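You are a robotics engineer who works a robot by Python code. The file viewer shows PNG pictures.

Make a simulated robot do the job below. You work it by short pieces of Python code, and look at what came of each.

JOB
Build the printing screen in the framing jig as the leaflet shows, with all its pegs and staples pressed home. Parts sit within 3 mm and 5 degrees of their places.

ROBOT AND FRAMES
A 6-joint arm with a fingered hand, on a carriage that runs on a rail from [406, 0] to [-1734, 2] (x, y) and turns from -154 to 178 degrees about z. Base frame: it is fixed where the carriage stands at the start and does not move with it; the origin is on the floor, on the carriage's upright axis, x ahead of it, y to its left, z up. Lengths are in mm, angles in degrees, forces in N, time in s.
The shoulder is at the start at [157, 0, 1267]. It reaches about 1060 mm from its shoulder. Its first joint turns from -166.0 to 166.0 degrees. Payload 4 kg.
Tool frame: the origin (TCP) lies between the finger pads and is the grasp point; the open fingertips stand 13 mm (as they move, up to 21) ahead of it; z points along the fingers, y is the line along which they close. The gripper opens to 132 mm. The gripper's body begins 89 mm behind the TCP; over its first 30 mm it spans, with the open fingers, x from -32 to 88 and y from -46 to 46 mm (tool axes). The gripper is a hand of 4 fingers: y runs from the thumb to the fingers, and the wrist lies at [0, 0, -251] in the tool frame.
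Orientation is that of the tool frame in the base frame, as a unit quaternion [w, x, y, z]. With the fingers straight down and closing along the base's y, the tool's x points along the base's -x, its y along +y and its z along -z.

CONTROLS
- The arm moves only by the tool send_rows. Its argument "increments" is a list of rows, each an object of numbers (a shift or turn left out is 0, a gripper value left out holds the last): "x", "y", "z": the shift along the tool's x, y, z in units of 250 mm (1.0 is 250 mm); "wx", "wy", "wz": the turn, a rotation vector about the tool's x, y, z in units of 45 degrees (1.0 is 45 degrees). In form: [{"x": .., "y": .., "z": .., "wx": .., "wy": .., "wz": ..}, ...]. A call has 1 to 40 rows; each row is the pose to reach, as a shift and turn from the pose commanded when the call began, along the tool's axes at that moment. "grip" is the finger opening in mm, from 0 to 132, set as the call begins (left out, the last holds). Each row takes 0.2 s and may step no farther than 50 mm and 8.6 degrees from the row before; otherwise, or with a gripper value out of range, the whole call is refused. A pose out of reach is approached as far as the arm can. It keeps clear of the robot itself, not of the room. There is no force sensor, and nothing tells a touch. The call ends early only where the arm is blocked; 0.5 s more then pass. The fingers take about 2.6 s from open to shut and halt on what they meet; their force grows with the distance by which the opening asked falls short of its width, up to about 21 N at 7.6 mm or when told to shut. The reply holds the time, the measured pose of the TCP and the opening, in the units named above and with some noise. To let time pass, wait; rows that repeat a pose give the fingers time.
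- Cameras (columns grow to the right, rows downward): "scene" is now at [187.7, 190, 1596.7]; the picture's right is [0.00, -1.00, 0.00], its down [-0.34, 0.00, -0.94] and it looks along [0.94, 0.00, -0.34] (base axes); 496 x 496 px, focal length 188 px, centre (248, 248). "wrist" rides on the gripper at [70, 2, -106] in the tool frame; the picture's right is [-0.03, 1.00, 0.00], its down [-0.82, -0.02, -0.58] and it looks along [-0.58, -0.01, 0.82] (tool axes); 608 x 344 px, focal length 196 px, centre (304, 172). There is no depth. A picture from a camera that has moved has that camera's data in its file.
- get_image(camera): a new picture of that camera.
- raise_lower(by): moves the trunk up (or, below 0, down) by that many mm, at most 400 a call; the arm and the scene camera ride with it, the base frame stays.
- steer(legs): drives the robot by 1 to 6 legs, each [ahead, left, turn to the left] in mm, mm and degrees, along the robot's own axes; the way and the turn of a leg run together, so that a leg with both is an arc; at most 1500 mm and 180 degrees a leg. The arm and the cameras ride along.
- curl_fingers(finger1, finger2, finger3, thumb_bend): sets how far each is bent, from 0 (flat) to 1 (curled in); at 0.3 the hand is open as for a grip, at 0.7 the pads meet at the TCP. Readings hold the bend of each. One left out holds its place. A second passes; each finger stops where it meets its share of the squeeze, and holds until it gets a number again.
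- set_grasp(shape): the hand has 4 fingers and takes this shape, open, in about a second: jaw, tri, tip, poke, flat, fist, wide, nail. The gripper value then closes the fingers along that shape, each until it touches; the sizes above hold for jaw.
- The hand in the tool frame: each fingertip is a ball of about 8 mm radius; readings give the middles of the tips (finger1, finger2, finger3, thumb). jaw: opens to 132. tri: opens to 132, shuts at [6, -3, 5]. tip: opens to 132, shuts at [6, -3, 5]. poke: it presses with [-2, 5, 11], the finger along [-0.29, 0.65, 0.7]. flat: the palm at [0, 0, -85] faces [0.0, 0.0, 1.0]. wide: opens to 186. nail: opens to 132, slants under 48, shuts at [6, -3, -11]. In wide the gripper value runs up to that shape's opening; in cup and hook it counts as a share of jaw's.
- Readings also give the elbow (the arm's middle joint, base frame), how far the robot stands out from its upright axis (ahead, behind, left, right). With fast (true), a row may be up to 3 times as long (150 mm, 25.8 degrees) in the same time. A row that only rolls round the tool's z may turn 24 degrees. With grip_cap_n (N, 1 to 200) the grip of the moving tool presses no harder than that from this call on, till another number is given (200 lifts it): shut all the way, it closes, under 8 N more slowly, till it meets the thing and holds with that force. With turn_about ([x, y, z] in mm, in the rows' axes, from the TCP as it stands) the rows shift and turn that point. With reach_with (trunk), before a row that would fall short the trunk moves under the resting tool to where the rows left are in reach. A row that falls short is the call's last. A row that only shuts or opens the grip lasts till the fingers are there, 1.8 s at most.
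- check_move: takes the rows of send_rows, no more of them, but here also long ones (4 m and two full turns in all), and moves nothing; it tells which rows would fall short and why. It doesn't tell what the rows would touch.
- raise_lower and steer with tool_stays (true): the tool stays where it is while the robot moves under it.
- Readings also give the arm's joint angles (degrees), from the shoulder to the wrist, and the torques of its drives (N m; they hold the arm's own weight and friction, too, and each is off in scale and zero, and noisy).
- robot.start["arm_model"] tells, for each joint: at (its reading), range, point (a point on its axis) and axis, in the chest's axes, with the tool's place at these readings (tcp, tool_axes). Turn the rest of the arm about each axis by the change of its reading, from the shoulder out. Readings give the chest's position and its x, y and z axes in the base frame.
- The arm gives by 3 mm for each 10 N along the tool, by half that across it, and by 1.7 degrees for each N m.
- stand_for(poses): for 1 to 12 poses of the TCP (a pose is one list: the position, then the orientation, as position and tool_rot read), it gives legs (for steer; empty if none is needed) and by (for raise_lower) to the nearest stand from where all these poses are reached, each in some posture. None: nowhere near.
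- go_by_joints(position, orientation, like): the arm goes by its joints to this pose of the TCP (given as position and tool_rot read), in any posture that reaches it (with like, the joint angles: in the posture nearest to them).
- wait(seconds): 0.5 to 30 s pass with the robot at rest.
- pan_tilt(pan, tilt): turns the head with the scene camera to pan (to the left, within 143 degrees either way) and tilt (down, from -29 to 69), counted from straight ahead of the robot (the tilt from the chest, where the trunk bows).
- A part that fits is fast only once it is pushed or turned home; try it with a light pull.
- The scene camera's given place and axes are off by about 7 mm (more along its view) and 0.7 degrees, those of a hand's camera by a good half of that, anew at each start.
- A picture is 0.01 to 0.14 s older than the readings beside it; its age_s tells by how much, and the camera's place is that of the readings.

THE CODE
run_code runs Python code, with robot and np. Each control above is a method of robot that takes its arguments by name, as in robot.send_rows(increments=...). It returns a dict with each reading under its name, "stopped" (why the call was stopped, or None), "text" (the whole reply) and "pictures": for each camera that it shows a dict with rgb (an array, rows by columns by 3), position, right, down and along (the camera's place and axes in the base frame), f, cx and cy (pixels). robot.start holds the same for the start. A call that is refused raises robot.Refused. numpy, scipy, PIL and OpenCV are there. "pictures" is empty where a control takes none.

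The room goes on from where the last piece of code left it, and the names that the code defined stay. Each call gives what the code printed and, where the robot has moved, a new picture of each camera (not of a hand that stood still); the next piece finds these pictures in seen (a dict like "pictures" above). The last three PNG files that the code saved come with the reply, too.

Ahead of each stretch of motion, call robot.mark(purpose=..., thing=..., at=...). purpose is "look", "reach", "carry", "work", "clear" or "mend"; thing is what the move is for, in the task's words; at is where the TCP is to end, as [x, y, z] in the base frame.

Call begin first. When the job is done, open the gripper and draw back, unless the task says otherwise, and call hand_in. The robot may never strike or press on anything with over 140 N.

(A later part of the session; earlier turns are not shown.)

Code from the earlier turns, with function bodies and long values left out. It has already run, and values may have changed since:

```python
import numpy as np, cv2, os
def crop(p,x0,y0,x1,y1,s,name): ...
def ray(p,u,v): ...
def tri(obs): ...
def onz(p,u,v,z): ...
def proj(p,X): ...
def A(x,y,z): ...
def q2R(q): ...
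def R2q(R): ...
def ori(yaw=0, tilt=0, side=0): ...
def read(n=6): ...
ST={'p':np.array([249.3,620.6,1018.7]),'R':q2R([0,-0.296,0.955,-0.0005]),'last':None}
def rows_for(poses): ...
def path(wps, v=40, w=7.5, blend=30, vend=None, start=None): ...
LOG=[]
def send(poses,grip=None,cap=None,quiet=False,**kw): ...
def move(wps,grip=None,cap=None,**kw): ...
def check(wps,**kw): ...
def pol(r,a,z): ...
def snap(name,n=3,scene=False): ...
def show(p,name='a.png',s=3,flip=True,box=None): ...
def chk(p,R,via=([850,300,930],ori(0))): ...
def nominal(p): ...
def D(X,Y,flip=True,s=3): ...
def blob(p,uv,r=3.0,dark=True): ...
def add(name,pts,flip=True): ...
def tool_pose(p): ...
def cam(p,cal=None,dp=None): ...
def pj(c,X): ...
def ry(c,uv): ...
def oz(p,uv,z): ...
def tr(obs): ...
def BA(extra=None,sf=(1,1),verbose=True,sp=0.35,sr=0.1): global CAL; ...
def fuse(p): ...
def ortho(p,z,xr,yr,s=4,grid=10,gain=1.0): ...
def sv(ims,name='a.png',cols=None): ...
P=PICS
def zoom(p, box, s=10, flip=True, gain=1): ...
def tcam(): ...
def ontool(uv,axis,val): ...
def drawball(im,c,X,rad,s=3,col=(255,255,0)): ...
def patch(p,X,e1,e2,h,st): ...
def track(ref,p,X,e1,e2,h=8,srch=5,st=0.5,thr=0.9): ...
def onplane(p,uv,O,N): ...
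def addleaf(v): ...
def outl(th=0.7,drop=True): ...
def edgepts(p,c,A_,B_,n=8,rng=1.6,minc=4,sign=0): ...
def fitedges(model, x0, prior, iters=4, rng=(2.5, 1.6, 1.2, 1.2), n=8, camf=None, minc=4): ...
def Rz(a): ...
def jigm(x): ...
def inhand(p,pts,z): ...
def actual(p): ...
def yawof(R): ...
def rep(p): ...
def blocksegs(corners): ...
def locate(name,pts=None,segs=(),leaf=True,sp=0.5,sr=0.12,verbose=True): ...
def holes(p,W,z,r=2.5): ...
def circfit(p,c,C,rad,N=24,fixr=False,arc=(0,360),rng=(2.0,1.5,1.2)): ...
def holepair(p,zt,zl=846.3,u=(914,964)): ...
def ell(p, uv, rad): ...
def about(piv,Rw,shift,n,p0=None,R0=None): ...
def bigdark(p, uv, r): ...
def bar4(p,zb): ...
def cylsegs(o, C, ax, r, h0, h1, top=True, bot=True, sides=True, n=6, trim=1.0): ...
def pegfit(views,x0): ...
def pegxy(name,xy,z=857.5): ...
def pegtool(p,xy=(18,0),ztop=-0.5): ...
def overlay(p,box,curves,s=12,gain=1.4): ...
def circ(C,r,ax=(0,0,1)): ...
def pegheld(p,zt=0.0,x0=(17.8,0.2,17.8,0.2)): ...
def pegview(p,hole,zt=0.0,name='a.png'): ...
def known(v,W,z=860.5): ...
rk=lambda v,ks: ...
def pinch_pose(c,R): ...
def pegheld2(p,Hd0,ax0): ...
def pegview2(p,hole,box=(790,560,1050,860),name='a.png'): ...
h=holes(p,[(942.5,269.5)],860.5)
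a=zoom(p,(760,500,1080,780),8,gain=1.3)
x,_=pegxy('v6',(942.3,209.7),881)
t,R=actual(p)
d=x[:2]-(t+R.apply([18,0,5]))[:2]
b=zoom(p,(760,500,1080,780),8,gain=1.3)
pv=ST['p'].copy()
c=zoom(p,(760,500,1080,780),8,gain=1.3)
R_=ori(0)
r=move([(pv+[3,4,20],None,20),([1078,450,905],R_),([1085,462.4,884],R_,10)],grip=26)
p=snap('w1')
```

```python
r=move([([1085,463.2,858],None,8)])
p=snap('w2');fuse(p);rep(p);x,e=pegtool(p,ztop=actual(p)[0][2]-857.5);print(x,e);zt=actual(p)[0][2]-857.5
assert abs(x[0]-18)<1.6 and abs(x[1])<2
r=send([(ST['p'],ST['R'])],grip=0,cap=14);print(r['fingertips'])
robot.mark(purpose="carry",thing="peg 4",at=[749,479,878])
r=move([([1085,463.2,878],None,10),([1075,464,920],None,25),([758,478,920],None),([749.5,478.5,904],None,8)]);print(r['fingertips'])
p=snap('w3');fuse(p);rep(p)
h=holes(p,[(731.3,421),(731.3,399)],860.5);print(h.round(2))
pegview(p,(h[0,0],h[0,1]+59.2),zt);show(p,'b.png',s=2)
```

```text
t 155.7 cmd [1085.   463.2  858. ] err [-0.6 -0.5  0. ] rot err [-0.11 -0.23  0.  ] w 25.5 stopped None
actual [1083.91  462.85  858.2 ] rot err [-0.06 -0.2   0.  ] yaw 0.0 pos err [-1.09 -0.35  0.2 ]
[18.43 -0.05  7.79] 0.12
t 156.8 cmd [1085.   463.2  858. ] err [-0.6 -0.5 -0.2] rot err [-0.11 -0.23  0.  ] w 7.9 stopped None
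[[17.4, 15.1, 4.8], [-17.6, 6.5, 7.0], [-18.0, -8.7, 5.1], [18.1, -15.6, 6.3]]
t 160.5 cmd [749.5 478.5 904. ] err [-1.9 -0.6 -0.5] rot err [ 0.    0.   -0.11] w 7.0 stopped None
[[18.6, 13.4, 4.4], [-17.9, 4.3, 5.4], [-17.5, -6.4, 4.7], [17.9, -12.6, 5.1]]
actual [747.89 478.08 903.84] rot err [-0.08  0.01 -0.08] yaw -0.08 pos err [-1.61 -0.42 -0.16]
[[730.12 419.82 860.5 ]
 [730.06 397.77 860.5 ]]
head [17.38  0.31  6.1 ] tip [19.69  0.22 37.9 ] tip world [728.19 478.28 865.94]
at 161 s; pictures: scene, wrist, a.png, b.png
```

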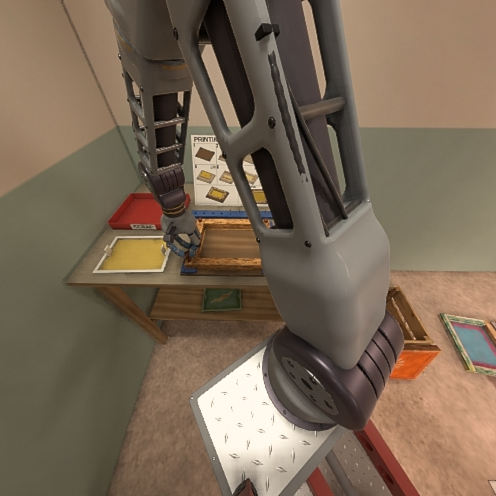

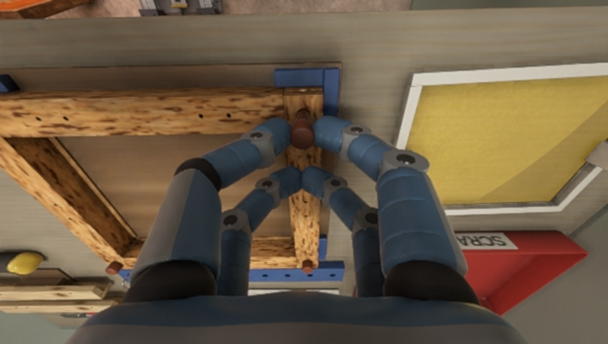

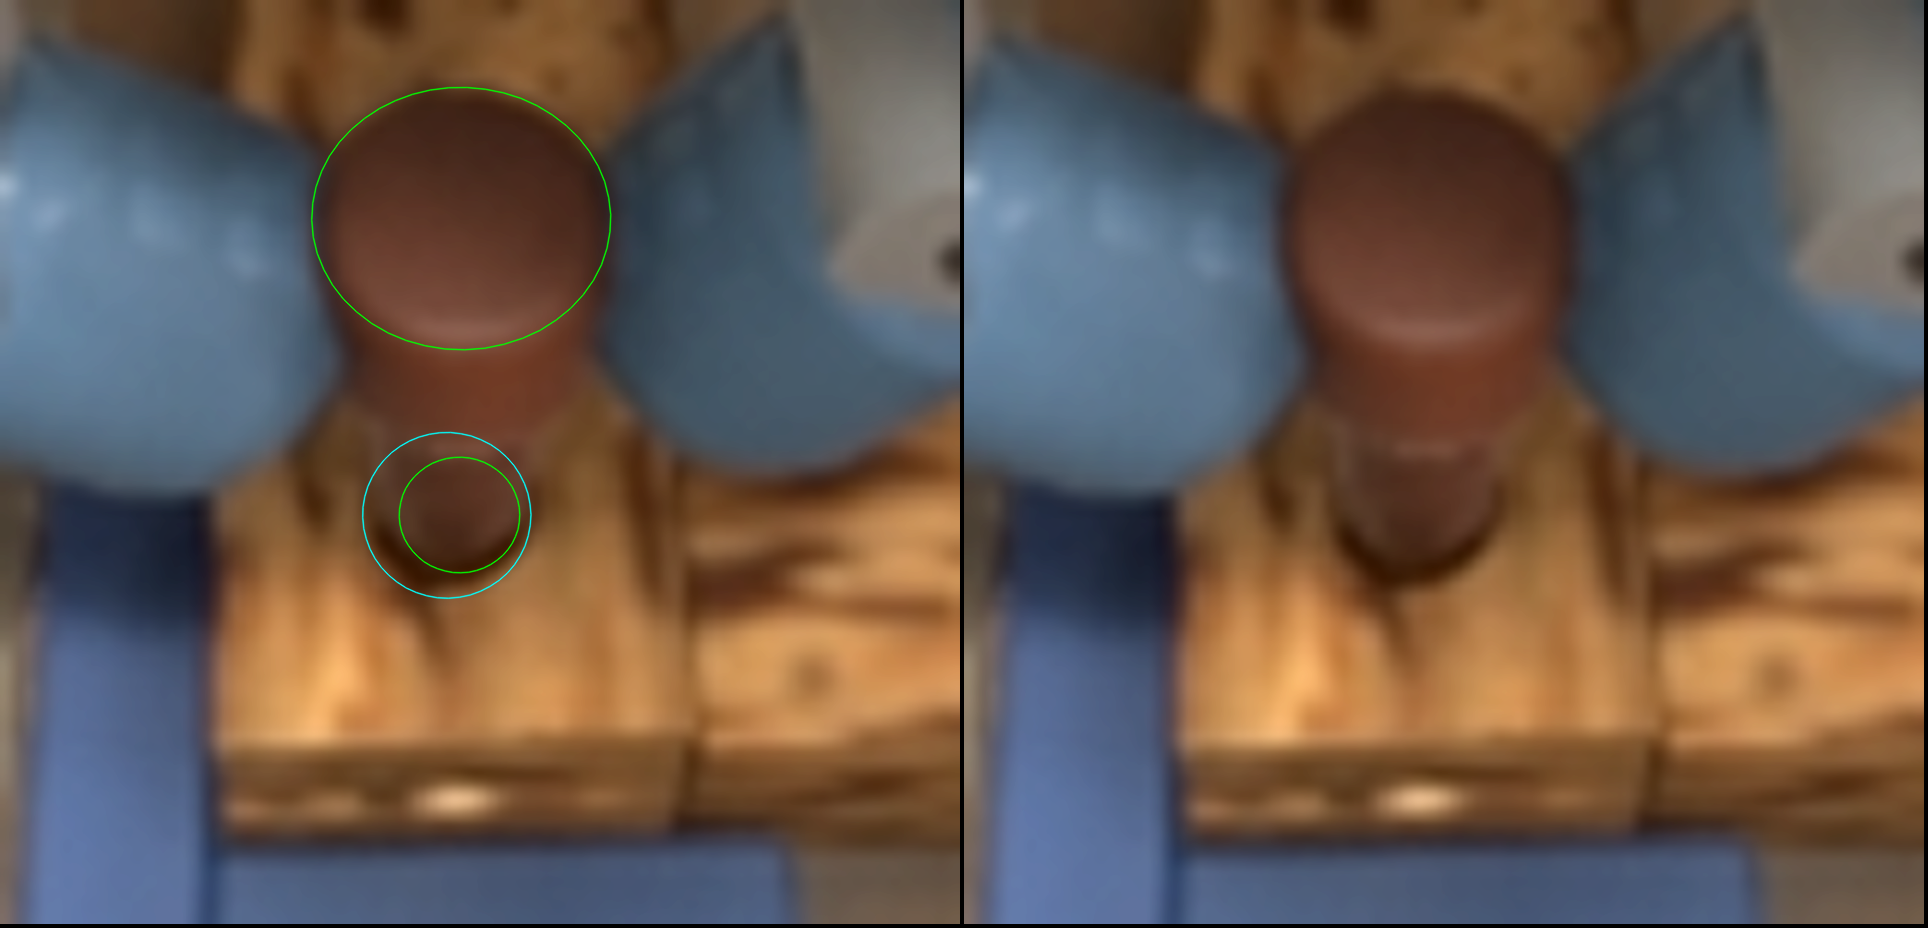

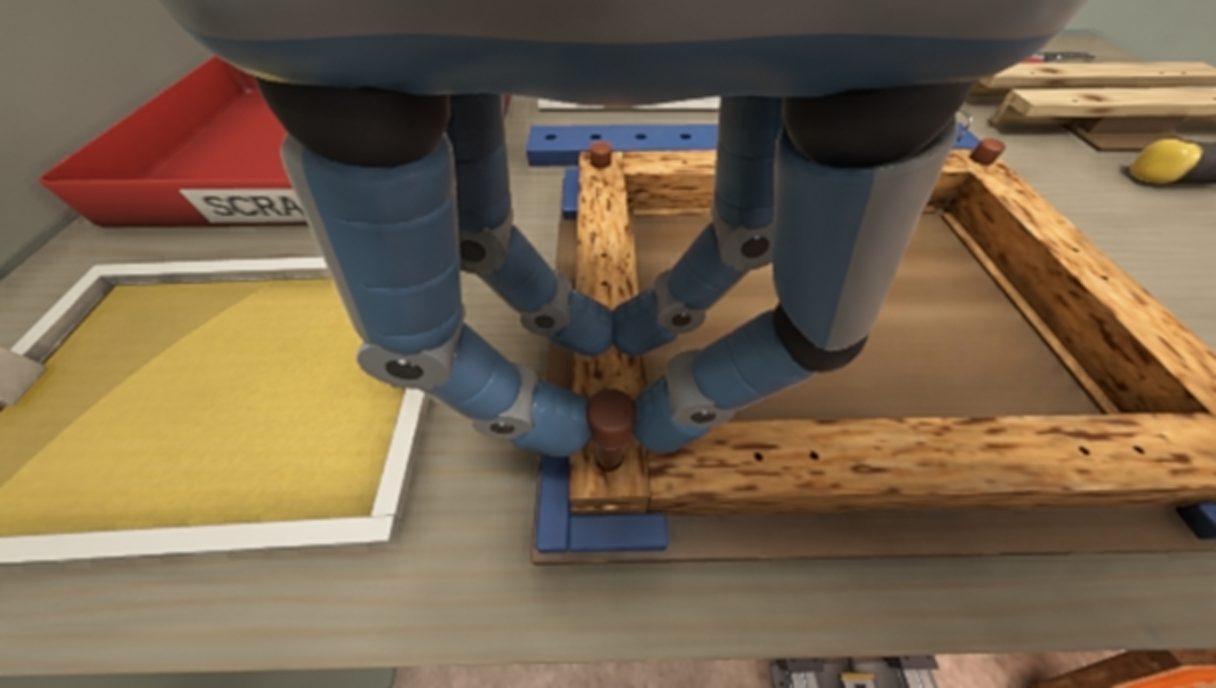

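```python
pv=ST['p'].copy();R_=ST['R']
r=move([(pv+[1.5,0.5,-2.5],None,2)])
p=snap('w4');fuse(p);rep(p)
h=holes(p,[(731.3,421),(731.3,399)],860.5);print(h.round(2))
t,R=actual(p);tip=t+R.apply([19.3,0.2,37.9]);d=np.array([h[0,0]+0.25,h[0,1]+59.1])-tip[:2];print(tip,d)
assert np.linalg.norm(d)<1.3
robot.mark(purpose="work",thing="peg 4",at=[749,479,879])
pv=ST['p']+[d[0]*0.7,d[1]*0.7,0]
r=move([(pv+[0,0,-2],None,2),(pv+[0,0,-8],None,4),(pv+[-0.8,0,-17],None,4),(pv+[-1,0,-26],None,4)]);print(r['joint torques'],r['fingertips'])
p=snap('w5');fuse(p);rep(p)
h=holes(p,[(731.3,421),(731.3,399)],860.5);print(h.round(2))
pegview(p,(h[0,0],h[0,1]+59.2),zt)
```

```text
t 161.5 cmd [751.  479.  901.5] err [-1.3 -0.5 -0.4] rot err [-0.11  0.11 -0.11] w 7.0 stopped None
actual [750.18 478.56 901.39] rot err [-0.09  0.07 -0.04] yaw -0.04 pos err [-0.82 -0.44 -0.11]
[[731.03 419.24 860.5 ]
 [730.95 397.16 860.5 ]]
[730.83140742 478.711393   863.50930569] [ 0.4464691  -0.37026812]
t 163.4 cmd [750.3 478.7 875.5] err [-0.1  1.2  2.7] rot err [-0.11  0.23  0.  ] w 7.5 stopped None
[-1.13, -20.58, 0.44, -5.46, -0.23, -0.32, 0.11] [[17.8, 12.9, 4.2], [-17.9, 4.3, 5.4], [-17.5, -6.4, 4.7], [17.9, -12.6, 5.1]]
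actual [750.5  479.63 878.65] rot err [-0.04  0.28  0.  ] yaw 0.0 pos err [0.19 0.89 3.15]
[[731.32 420.71 860.5 ]
 [731.24 398.77 860.5 ]]
head [18.11  0.59  6.1 ] tip [18.53  0.06 37.9 ] tip world [731.79 479.66 840.84]
at 163 s; pictures: scene, wrist, a.png
```

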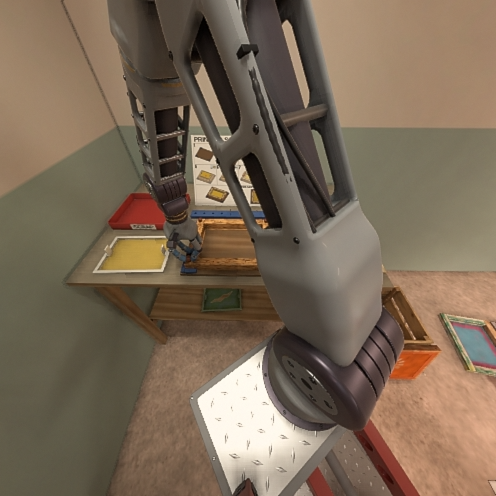

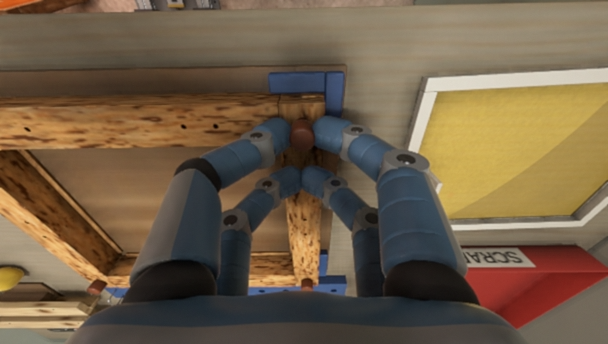

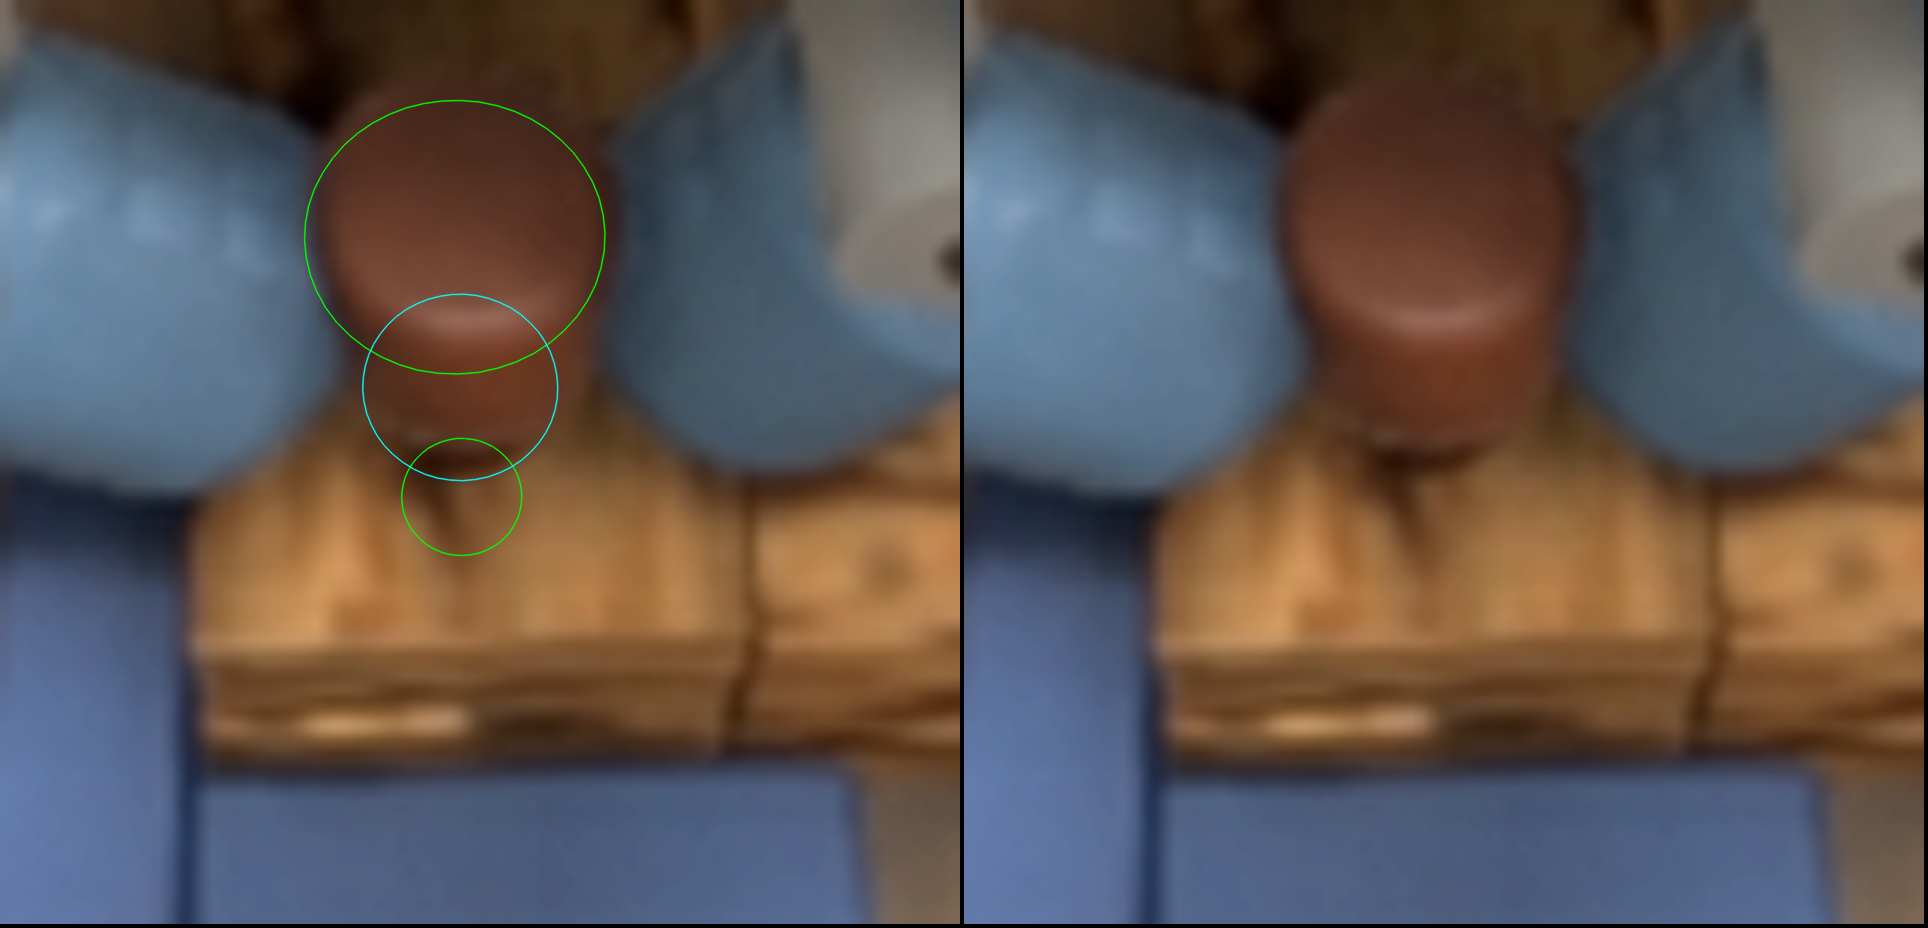

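```python
pv=ST['p'].copy()
send([(pv+[0,0,2],R_),(pv+[0,0,3],R_)],grip=24)
move([([749.5,479,902],R_,10)])
r=send([(ST['p'],R_)],grip=0,cap=200);print(r['fingertips'])
r=move([([749.5,479,872],R_,4)]);print(r['position'],r['joint torques'])
p=snap('w6');fuse(p);rep(p);sv(zoom(p,(760,500,1080,780),8,gain=1.3),'b.png')
sv([zoom(P['t1'],(940,260,1200,520),6),zoom(P['t1'],(1450,260,1710,520),6),zoom(P['t0'],(1050,340,1310,600),6),zoom(P['t0'],(1564,500,1824,760),6),zoom(P['c4'],(1100,500,1360,760),6),zoom(P['c1c'],(700,130,860,290),9)],'a.png',cols=3)
```

```text
t 164.4 cmd [750.3 478.7 878.5] err [-0.4  0.3 -0.6] rot err [-0.11  0.11 -0.11] w 19.7 stopped None
t 165.7 cmd [749.5 479.  902. ] err [-1.  -0.3 -1.5] rot err [-0.11  0.   -0.11] w 25.6 stopped None
t 167.4 cmd [749.5 479.  902. ] err [-1.  -0.3 -1.7] rot err [-0.11  0.   -0.11] w 0.0 stopped None
[[18.2, 5.7, 5.2], [-18.1, 4.1, 5.2], [-18.3, -4.9, 5.6], [17.1, -4.3, 5.1]]
t 169.6 cmd [749.5 479.  872. ] err [-2.8  0.5 13.9] rot err [0.   0.92 0.  ] w 0.0 stopped None
[746.7, 479.5, 885.9] [0.11, -3.68, 0.6, 2.02, -0.56, -1.49, 0.15]
actual [748.   480.37 886.25] rot err [0.1  0.83 0.02] yaw 0.03 pos err [-1.5   1.37 14.25]
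at 170 s; pictures: scene, wrist, b.png, a.png
```

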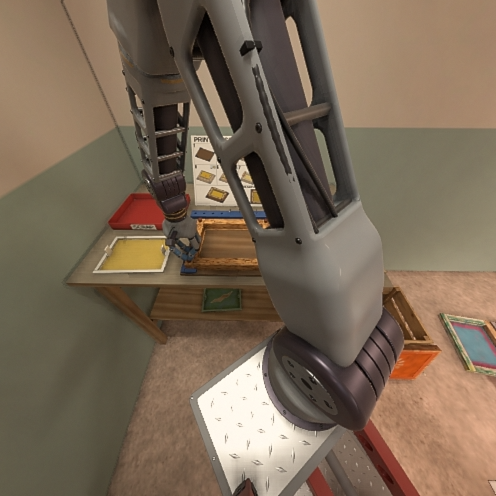

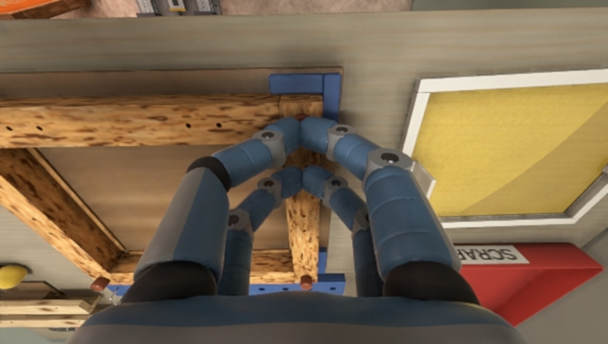

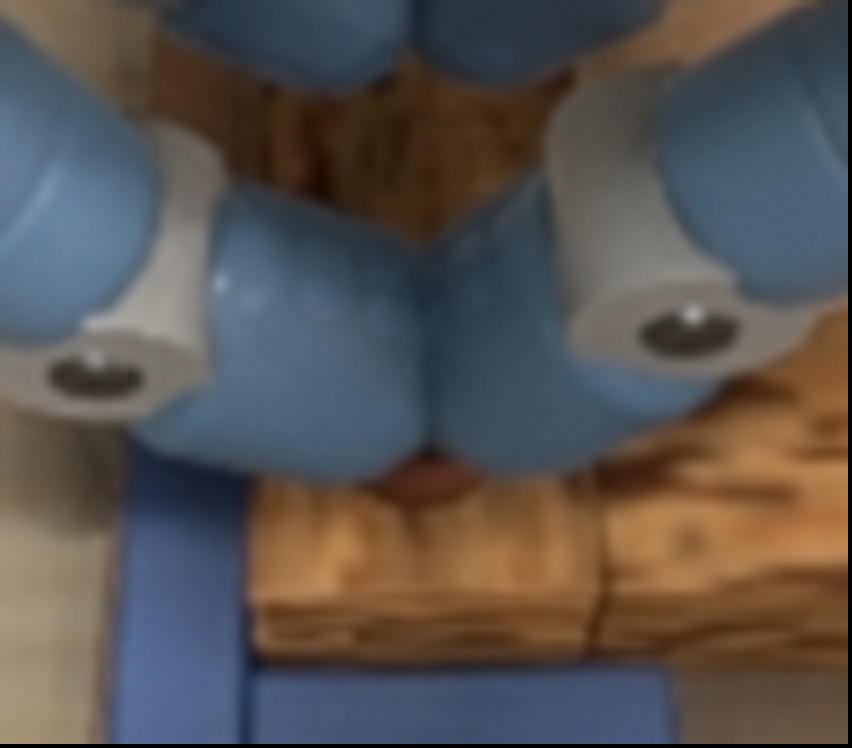

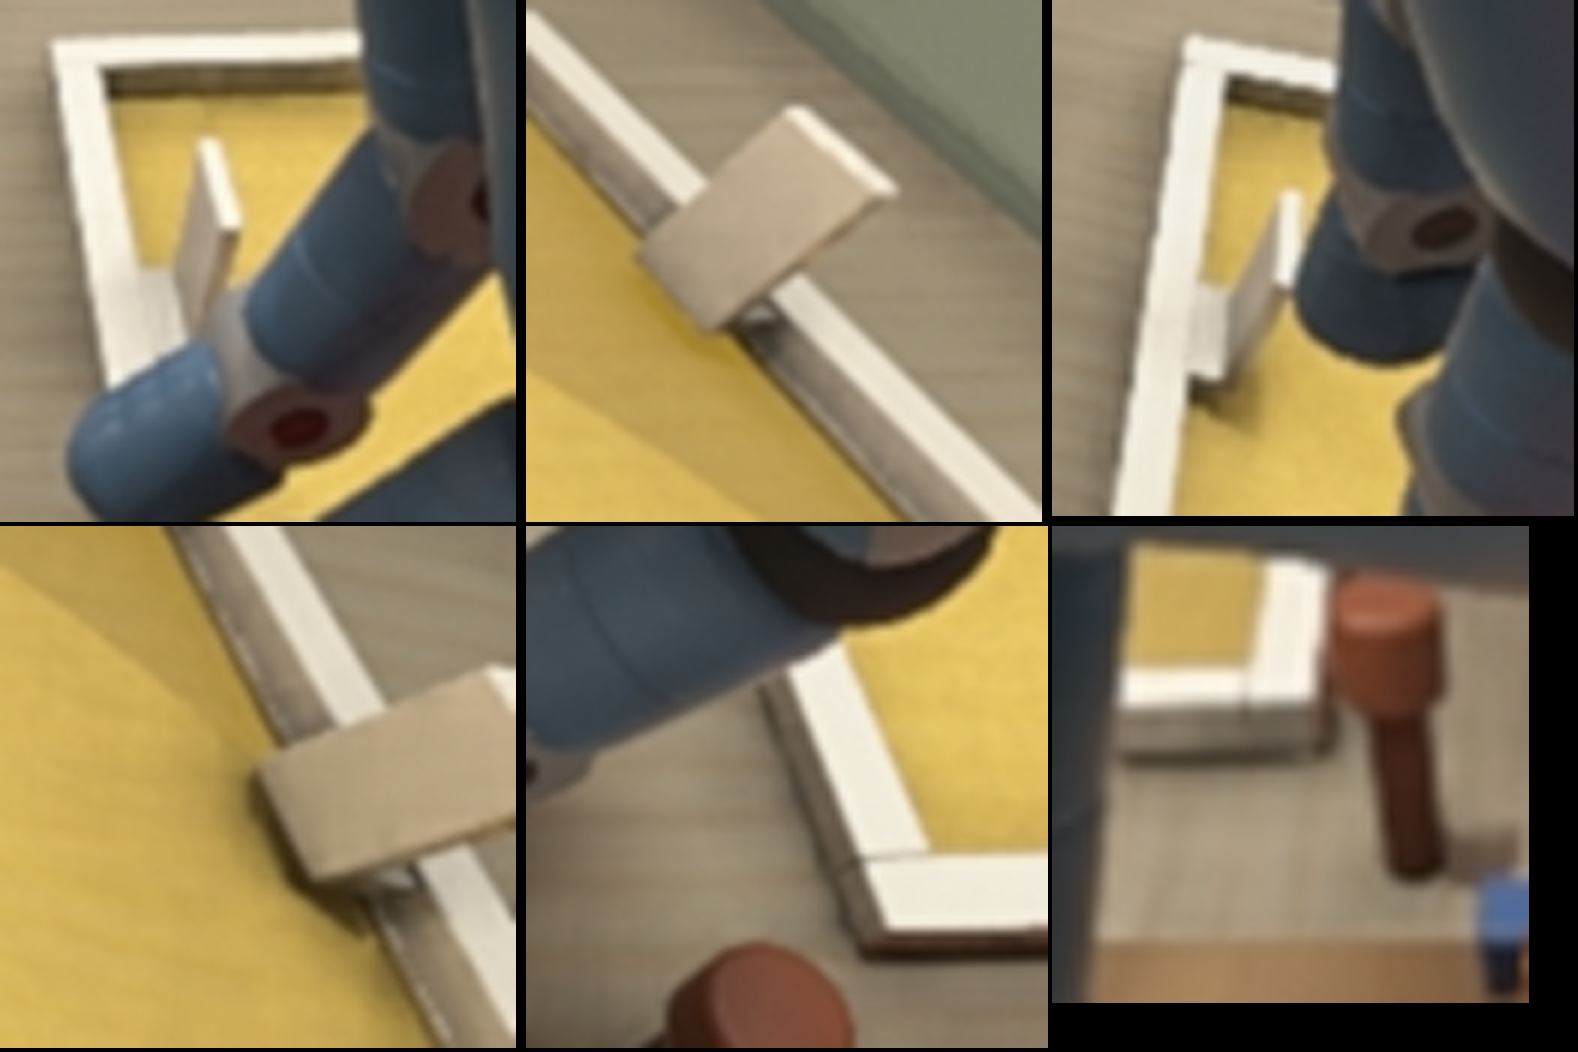

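```python
for n,o in dict(rtN=[('t1',D(1046,332)),('t0',D(1169,438))],rtF=[('t1',D(1056,377)),('t0',D(1165,486))],
  ltNi=[('t1',D(1580,317)),('t0',D(1809,572))],lbN=[('t1',D(1508,387)),('t0',D(1695,620))],lbF=[('t1',D(1543,426)),('t0',D(1723,678))],
  mNR=[('t1',D(968,282)),('t0',D(1117,360)),('mesh1',D(663,332,False)),('w3',D(585,811))],mNL=[('t1',D(1456,267)),('t0',D(1687,467)),('mesh1',D(1167,305,False))],
  mFL=[('t1',D(1785,595)),('mesh1',D(1113,590,False)),('peg1',D(266,888))],mFR=[('t0',D(1064,704)),('c4',D(1282,703)),('peg1',D(874,855))]).items():
    X,e=tr([(P[a],b) for a,b in o]);print(n,X.round(1),e)
def rect(cx,cy,yaw,hx,hy,z):
    T=lambda a,b:Rz(yaw).apply([a,b,0])+[cx,cy,z];return T
def meshm(x):
    cx,cy,yaw,z,hx,hy,w=x;T=rect(cx,cy,yaw,hx,hy,z);out=[]
    for v,sides in dict(mesh1=[('N',-100,100),('F',-100,100),('R',30,70),('R',-70,-30),('L',30,70),('L',-70,-30)],w3=[('N',-100,10),('R',-70,-30),('F',0,90)],t1=[('F',-80,100),('L',30,70),('L',-70,-30),('R',-70,-30)],t0=[('F',-100,40),('R',30,70),('R',-70,-30),('N',20,100)],peg1=[('F',-100,100)],c4d=[('F',-100,-30),('N',-30,100)]).items():
        for s,a,b in sides:
            for d in (0,w):
                if s in 'NF': sg=1 if s=='F' else -1;out.append((v,T(sg*(hx-d),a),T(sg*(hx-d),b)))
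                else: sg=1 if s=='L' else -1;out.append((v,T(a,sg*(hy-d)),T(b,sg*(hy-d))))
    return out
MX,e=fitedges(meshm,[793.5,694.5,2,829,89,119,10],[5,5,2,3,3,3,2]);print(MX.round(2));print([b for a,b in e])
sv([ortho(P['mesh1'],MX[3],(690,900),(560,830),3.5),ortho(P['t0'],MX[3],(690,900),(560,830),3.5)])
```

```text
rtN [785.8 593.7 858.8] [0.21, 0.2]
rtF [808.9 594.3 857.9] [0.08, 0.08]
ltNi [778.2 792.8 857.9] [0.05, 0.07]
lbN [783.1 787.3 828.4] [0.09, 0.11]
lbF [806.6 785.8 829.8] [0.16, 0.2]
mNR [708.7 572.4 829. ] [0.27, 0.4, 0.84, 1.14]
mNL [701.1 809.6 830.3] [0.05, 0.81, 0.44]
mFL [878.8 816.4 829.3] [0.66, 0.07, 0.22]
mFR [886.9 578.3 829.9] [0.17, 0.21, 0.07]
[793.45 694.39   2.01 829.65  89.49 119.26  10.14]
[-0.75, -0.8, -0.35, -0.1, -0.1, 0.1, -0.09, 0.0, -0.05, -0.1, -0.1, -0.15, 0.2, 0.4, -0.18, -0.19, 0.34, 0.49, 0.1, -0.1, 0.3, 0.1, 0.1, -0.09, 0.11, 0.16, 0.1, 0.1, 0.16, 0.0, 0.01, 0.11, -0.1, -0.3, -0.26, -0.41, 0.1, -0.2, 0.05, -0.2]
at 170 s; pictures: a.png
```

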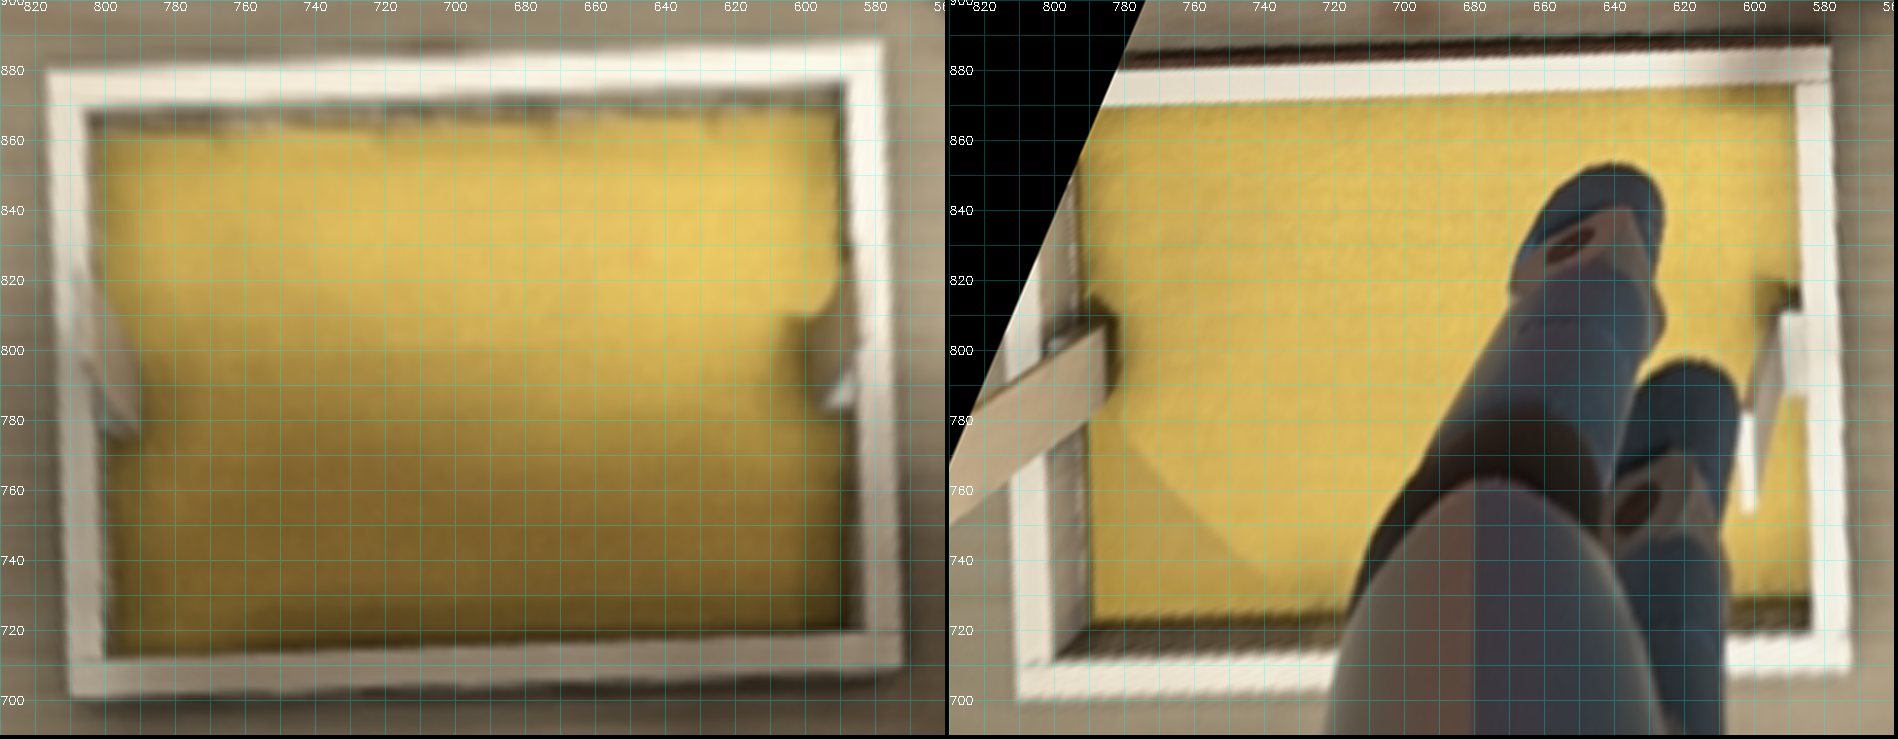

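```python
robot.mark(purpose="reach",thing="mesh",at=[811,695,848])
Rm=ori(2.0);MC=np.array([793.5,694.4])
tcpm=lambda c,z,R:np.r_[np.array(c)-R.apply([18,0,0])[:2],z]
move([([749.5,479,888],None,10)])
r=move([([753,490,906],None,20),(tcpm(MC,905,Rm),Rm)],grip=132)
r=robot.set_grasp(shape='wide');ST['last']=r;print(r['fingertips'],r['bend'],r['gripper_width'])
p=snap('m0');fuse(p);rep(p);show(p,'b.png',s=2)
r=move([(tcpm(MC,878,Rm),Rm,10)],grip=156);print(r['fingertips'],r['bend'],r['gripper_width'])
p=snap('m1');fuse(p);rep(p);show(p,'a.png')
```

```text
t 170.7 cmd [749.5 479.  888. ] err [-1.1  0.1  0.1] rot err [-0.11  0.23 -0.11] w 0.0 stopped None
t 172.7 cmd [811.5 695.  905. ] err [ 0.2 -0.6 -0.1] rot err [-0.11 -0.12 -0.28] w 131.7 stopped None
[[17.8, 100.3, -11.5], [-18.2, 102.2, -12.2], [-18.2, -101.8, -12.6], [18.1, -102.1, -14.2]] [0.03, 0.03, 0.02, 0.0] 186.1
actual [812.35 694.   905.51] rot err [ 0.1  -0.24 -0.26] yaw 1.74 pos err [ 0.86 -1.03  0.51]
t 175.1 cmd [811.5 695.  878. ] err [ 0.4 -0.2 -1.6] rot err [ 0.12 -0.11 -0.28] w 156.8 stopped None
[[18.3, 82.7, -1.0], [-17.6, 82.7, -1.3], [-17.9, -82.4, -0.7], [19.2, -85.1, -1.2]] [0.22, 0.22, 0.22, 0.14] 156.8
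actual [812.28 694.75 877.79] rot err [ 0.15 -0.17 -0.22] yaw 1.78 pos err [ 0.79 -0.28 -0.21]
at 175 s; pictures: scene, wrist, b.png, a.png
```

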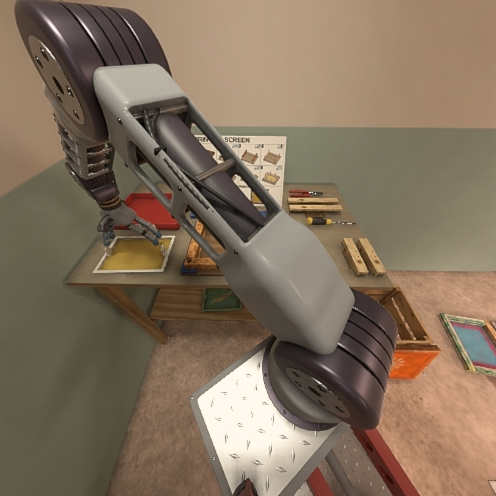

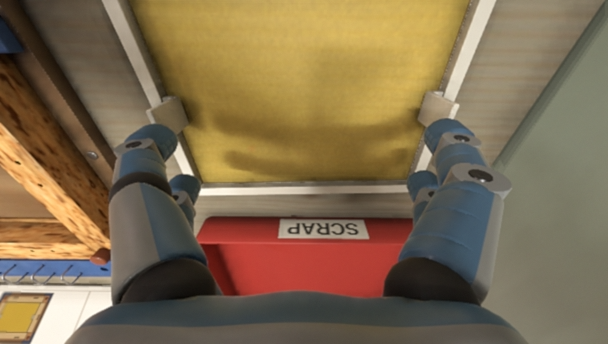

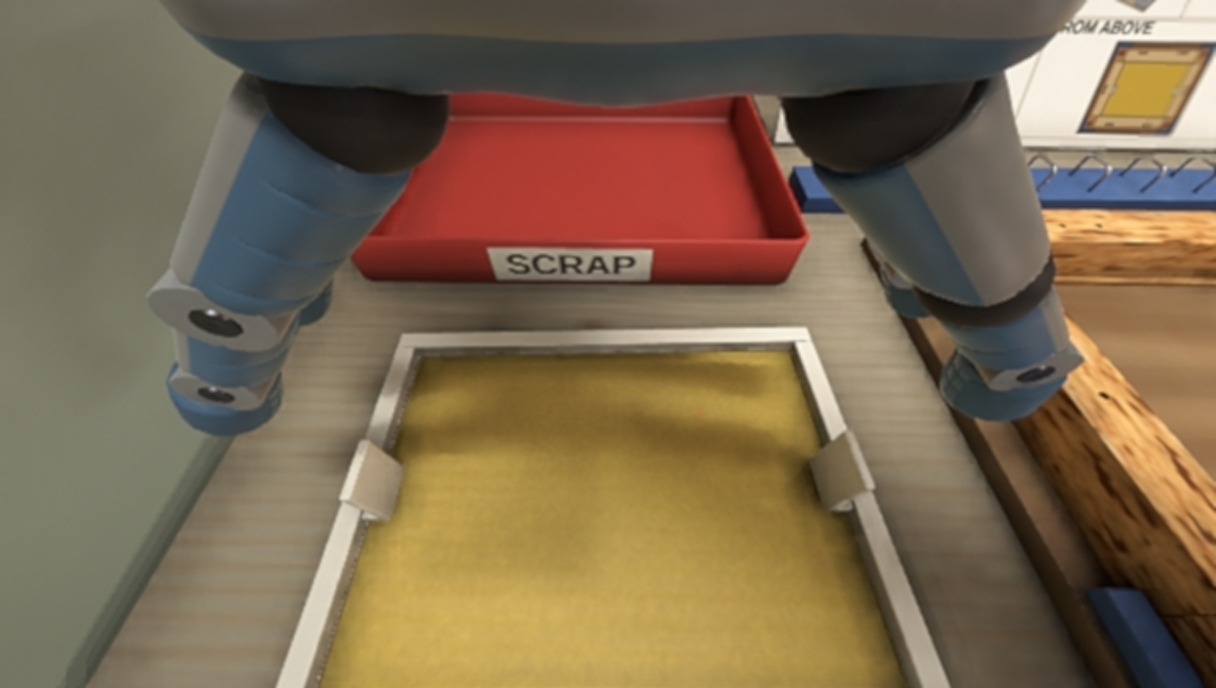

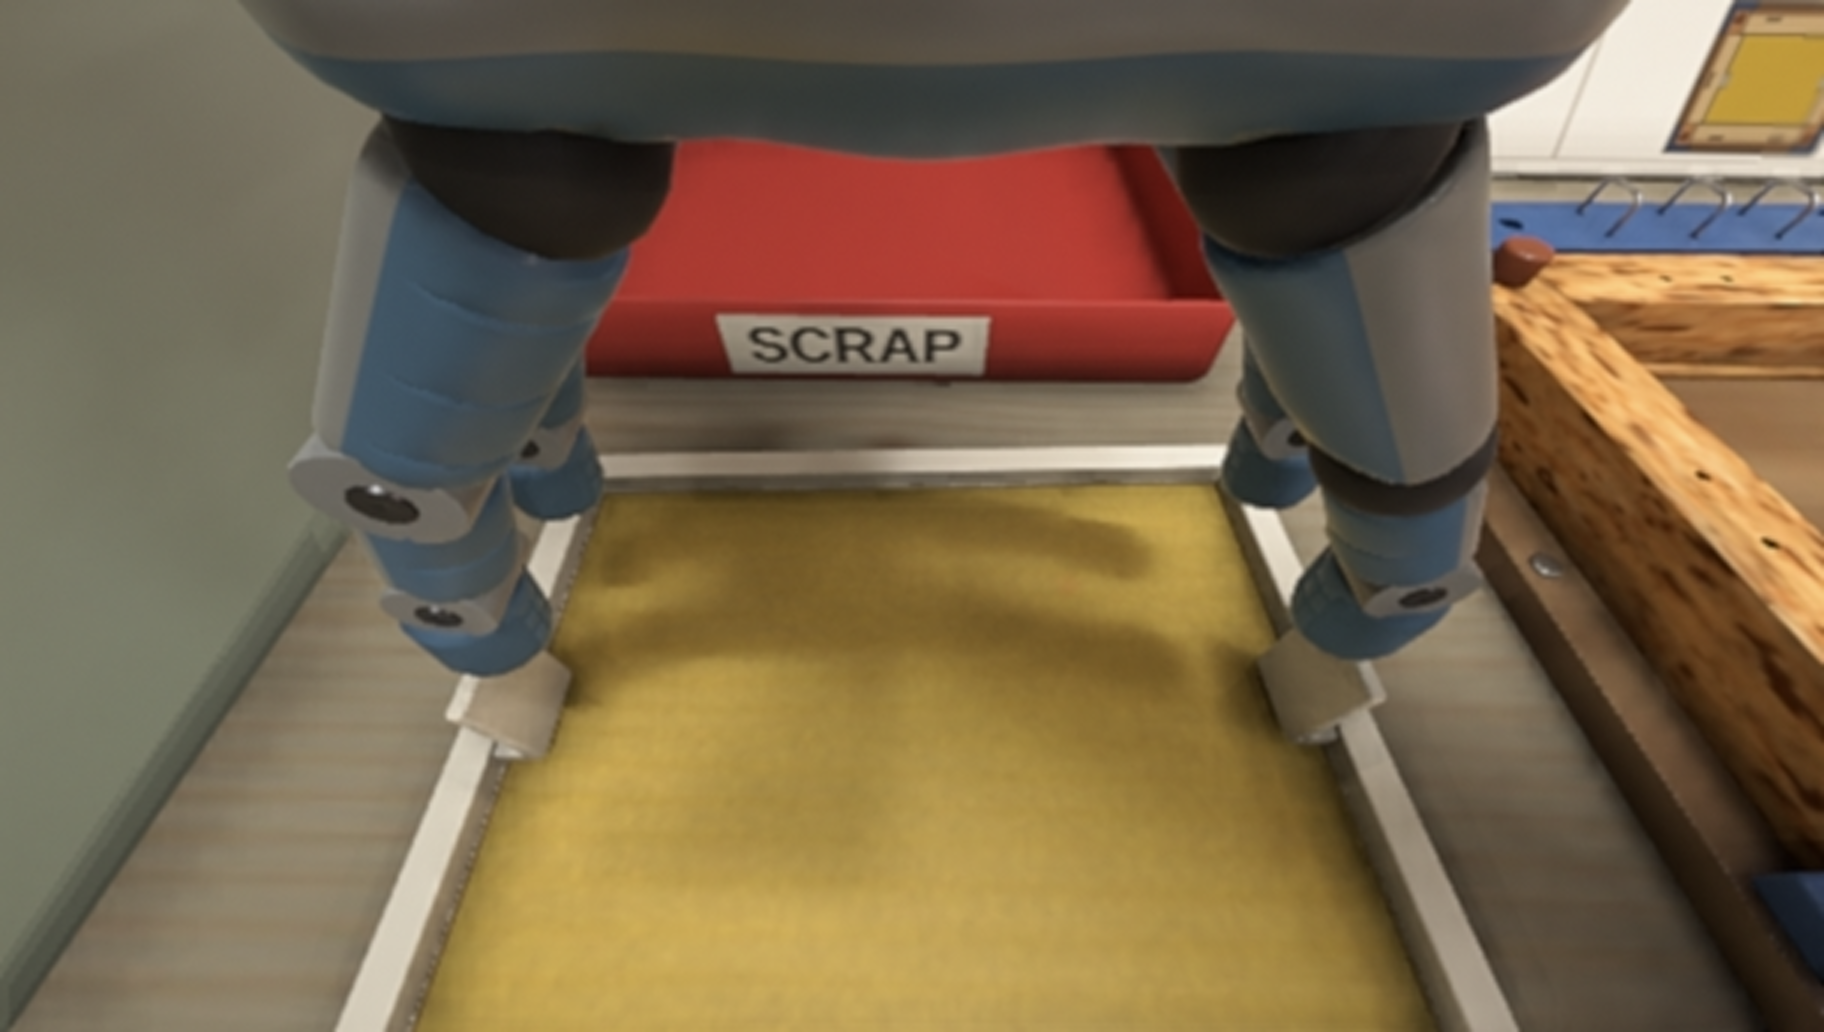

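```python
print('m0',ontool(D(324,592),0,27.5).round(1),ontool(D(325,484),0,28).round(1),ontool(D(1553,561),0,27.5).round(1))
print('m1',ontool(D(437,615),0,27.5).round(1),ontool(D(382,505),0,28).round(1),ontool(D(1424,597),0,27.5).round(1))
def meshfit(v,x0,sides,z=None,camf=None):
    def m(x):
        T=rect(x[0],x[1],x[2],0,0,x[3]);out=[]
        for s,a,b in sides:
            for d in (0,10.14):
                if s in 'NF': sg=1 if s=='F' else -1;out.append((v,T(sg*(89.3-d),a),T(sg*(89.3-d),b)))
                else: sg=1 if s=='L' else -1;out.append((v,T(a,sg*(119.26-d)),T(b,sg*(119.26-d))))
        return out
    x,e=fitedges(m,x0,[5,5,2,3],camf=camf);return x.round(2),[b for a,b in e]
print(meshfit('m0',[793.5,694.4,2,829.6],[('F',-100,100),('L',-55,-20),('R',-55,-20),('L',35,75),('R',35,75)]))
print(meshfit('m1',[793.5,694.4,2,829.6],[('F',-90,90),('L',-55,-20),('R',-55,-20)]))
```

```text
m0 [ 27.5  87.9 -31.4] [ 28.  67. -57.] [ 27.5 -92.  -34.9]
m1 [ 27.5  76.7 -23.4] [ 28.   63.6 -53. ] [ 27.5 -80.8 -24.1]
(array([794.18, 694.36,   1.9 , 830.2 ]), [-0.05, 0.05, -0.08, 0.02, 0.06, -0.09, -0.05, 0.0, -0.01, 0.09])
(array([793.68, 693.85,   1.83, 829.38]), [0.04, 0.04, -0.05, 0.1, 0.14, -0.2])
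at 175 s; pictures: none, as the robot has not moved
```

```python
Rm=ori(2.1)
r=move([([811.3,694.8,843.5],Rm,10)])
r=send([(ST['p'],ST['R'])],grip=173);print(r['fingertips'],r['bend'],r['gripper_width'])
r=robot.wait(seconds=0.5);ST['last']=r;print(r['fingertips'],r['bend'],r['gripper_width'],r['position'])
p=snap('m2');fuse(p);rep(p);show(p,'a.png')
```

```text
t 176.7 cmd [811.3 694.8 843.5] err [ 0.6  0.1 -0.7] rot err [ 0.   -0.11 -0.38] w 153.8 stopped None
t 178.0 cmd [811.3 694.8 843.5] err [ 0.6  0.2 -0.5] rot err [ 0.12 -0.11 -0.38] w 170.1 stopped None
[[18.4, 90.5, -4.4], [-18.0, 95.4, -7.9], [-17.9, -93.8, -8.6], [19.6, -90.4, -7.1]] [0.15, 0.1, 0.11, 0.02] 170.1
[[17.9, 89.0, -4.8], [-18.0, 95.4, -7.9], [-17.9, -93.8, -8.6], [18.3, -92.1, -7.6]] [0.16, 0.1, 0.11, 0.01] 170.4 [811.9, 694.9, 842.9]
actual [812.62 694.75 842.85] rot err [ 0.2  -0.22 -0.3 ] yaw 1.8 pos err [ 1.32 -0.05 -0.65]
at 178 s; pictures: scene, wrist, a.png
```

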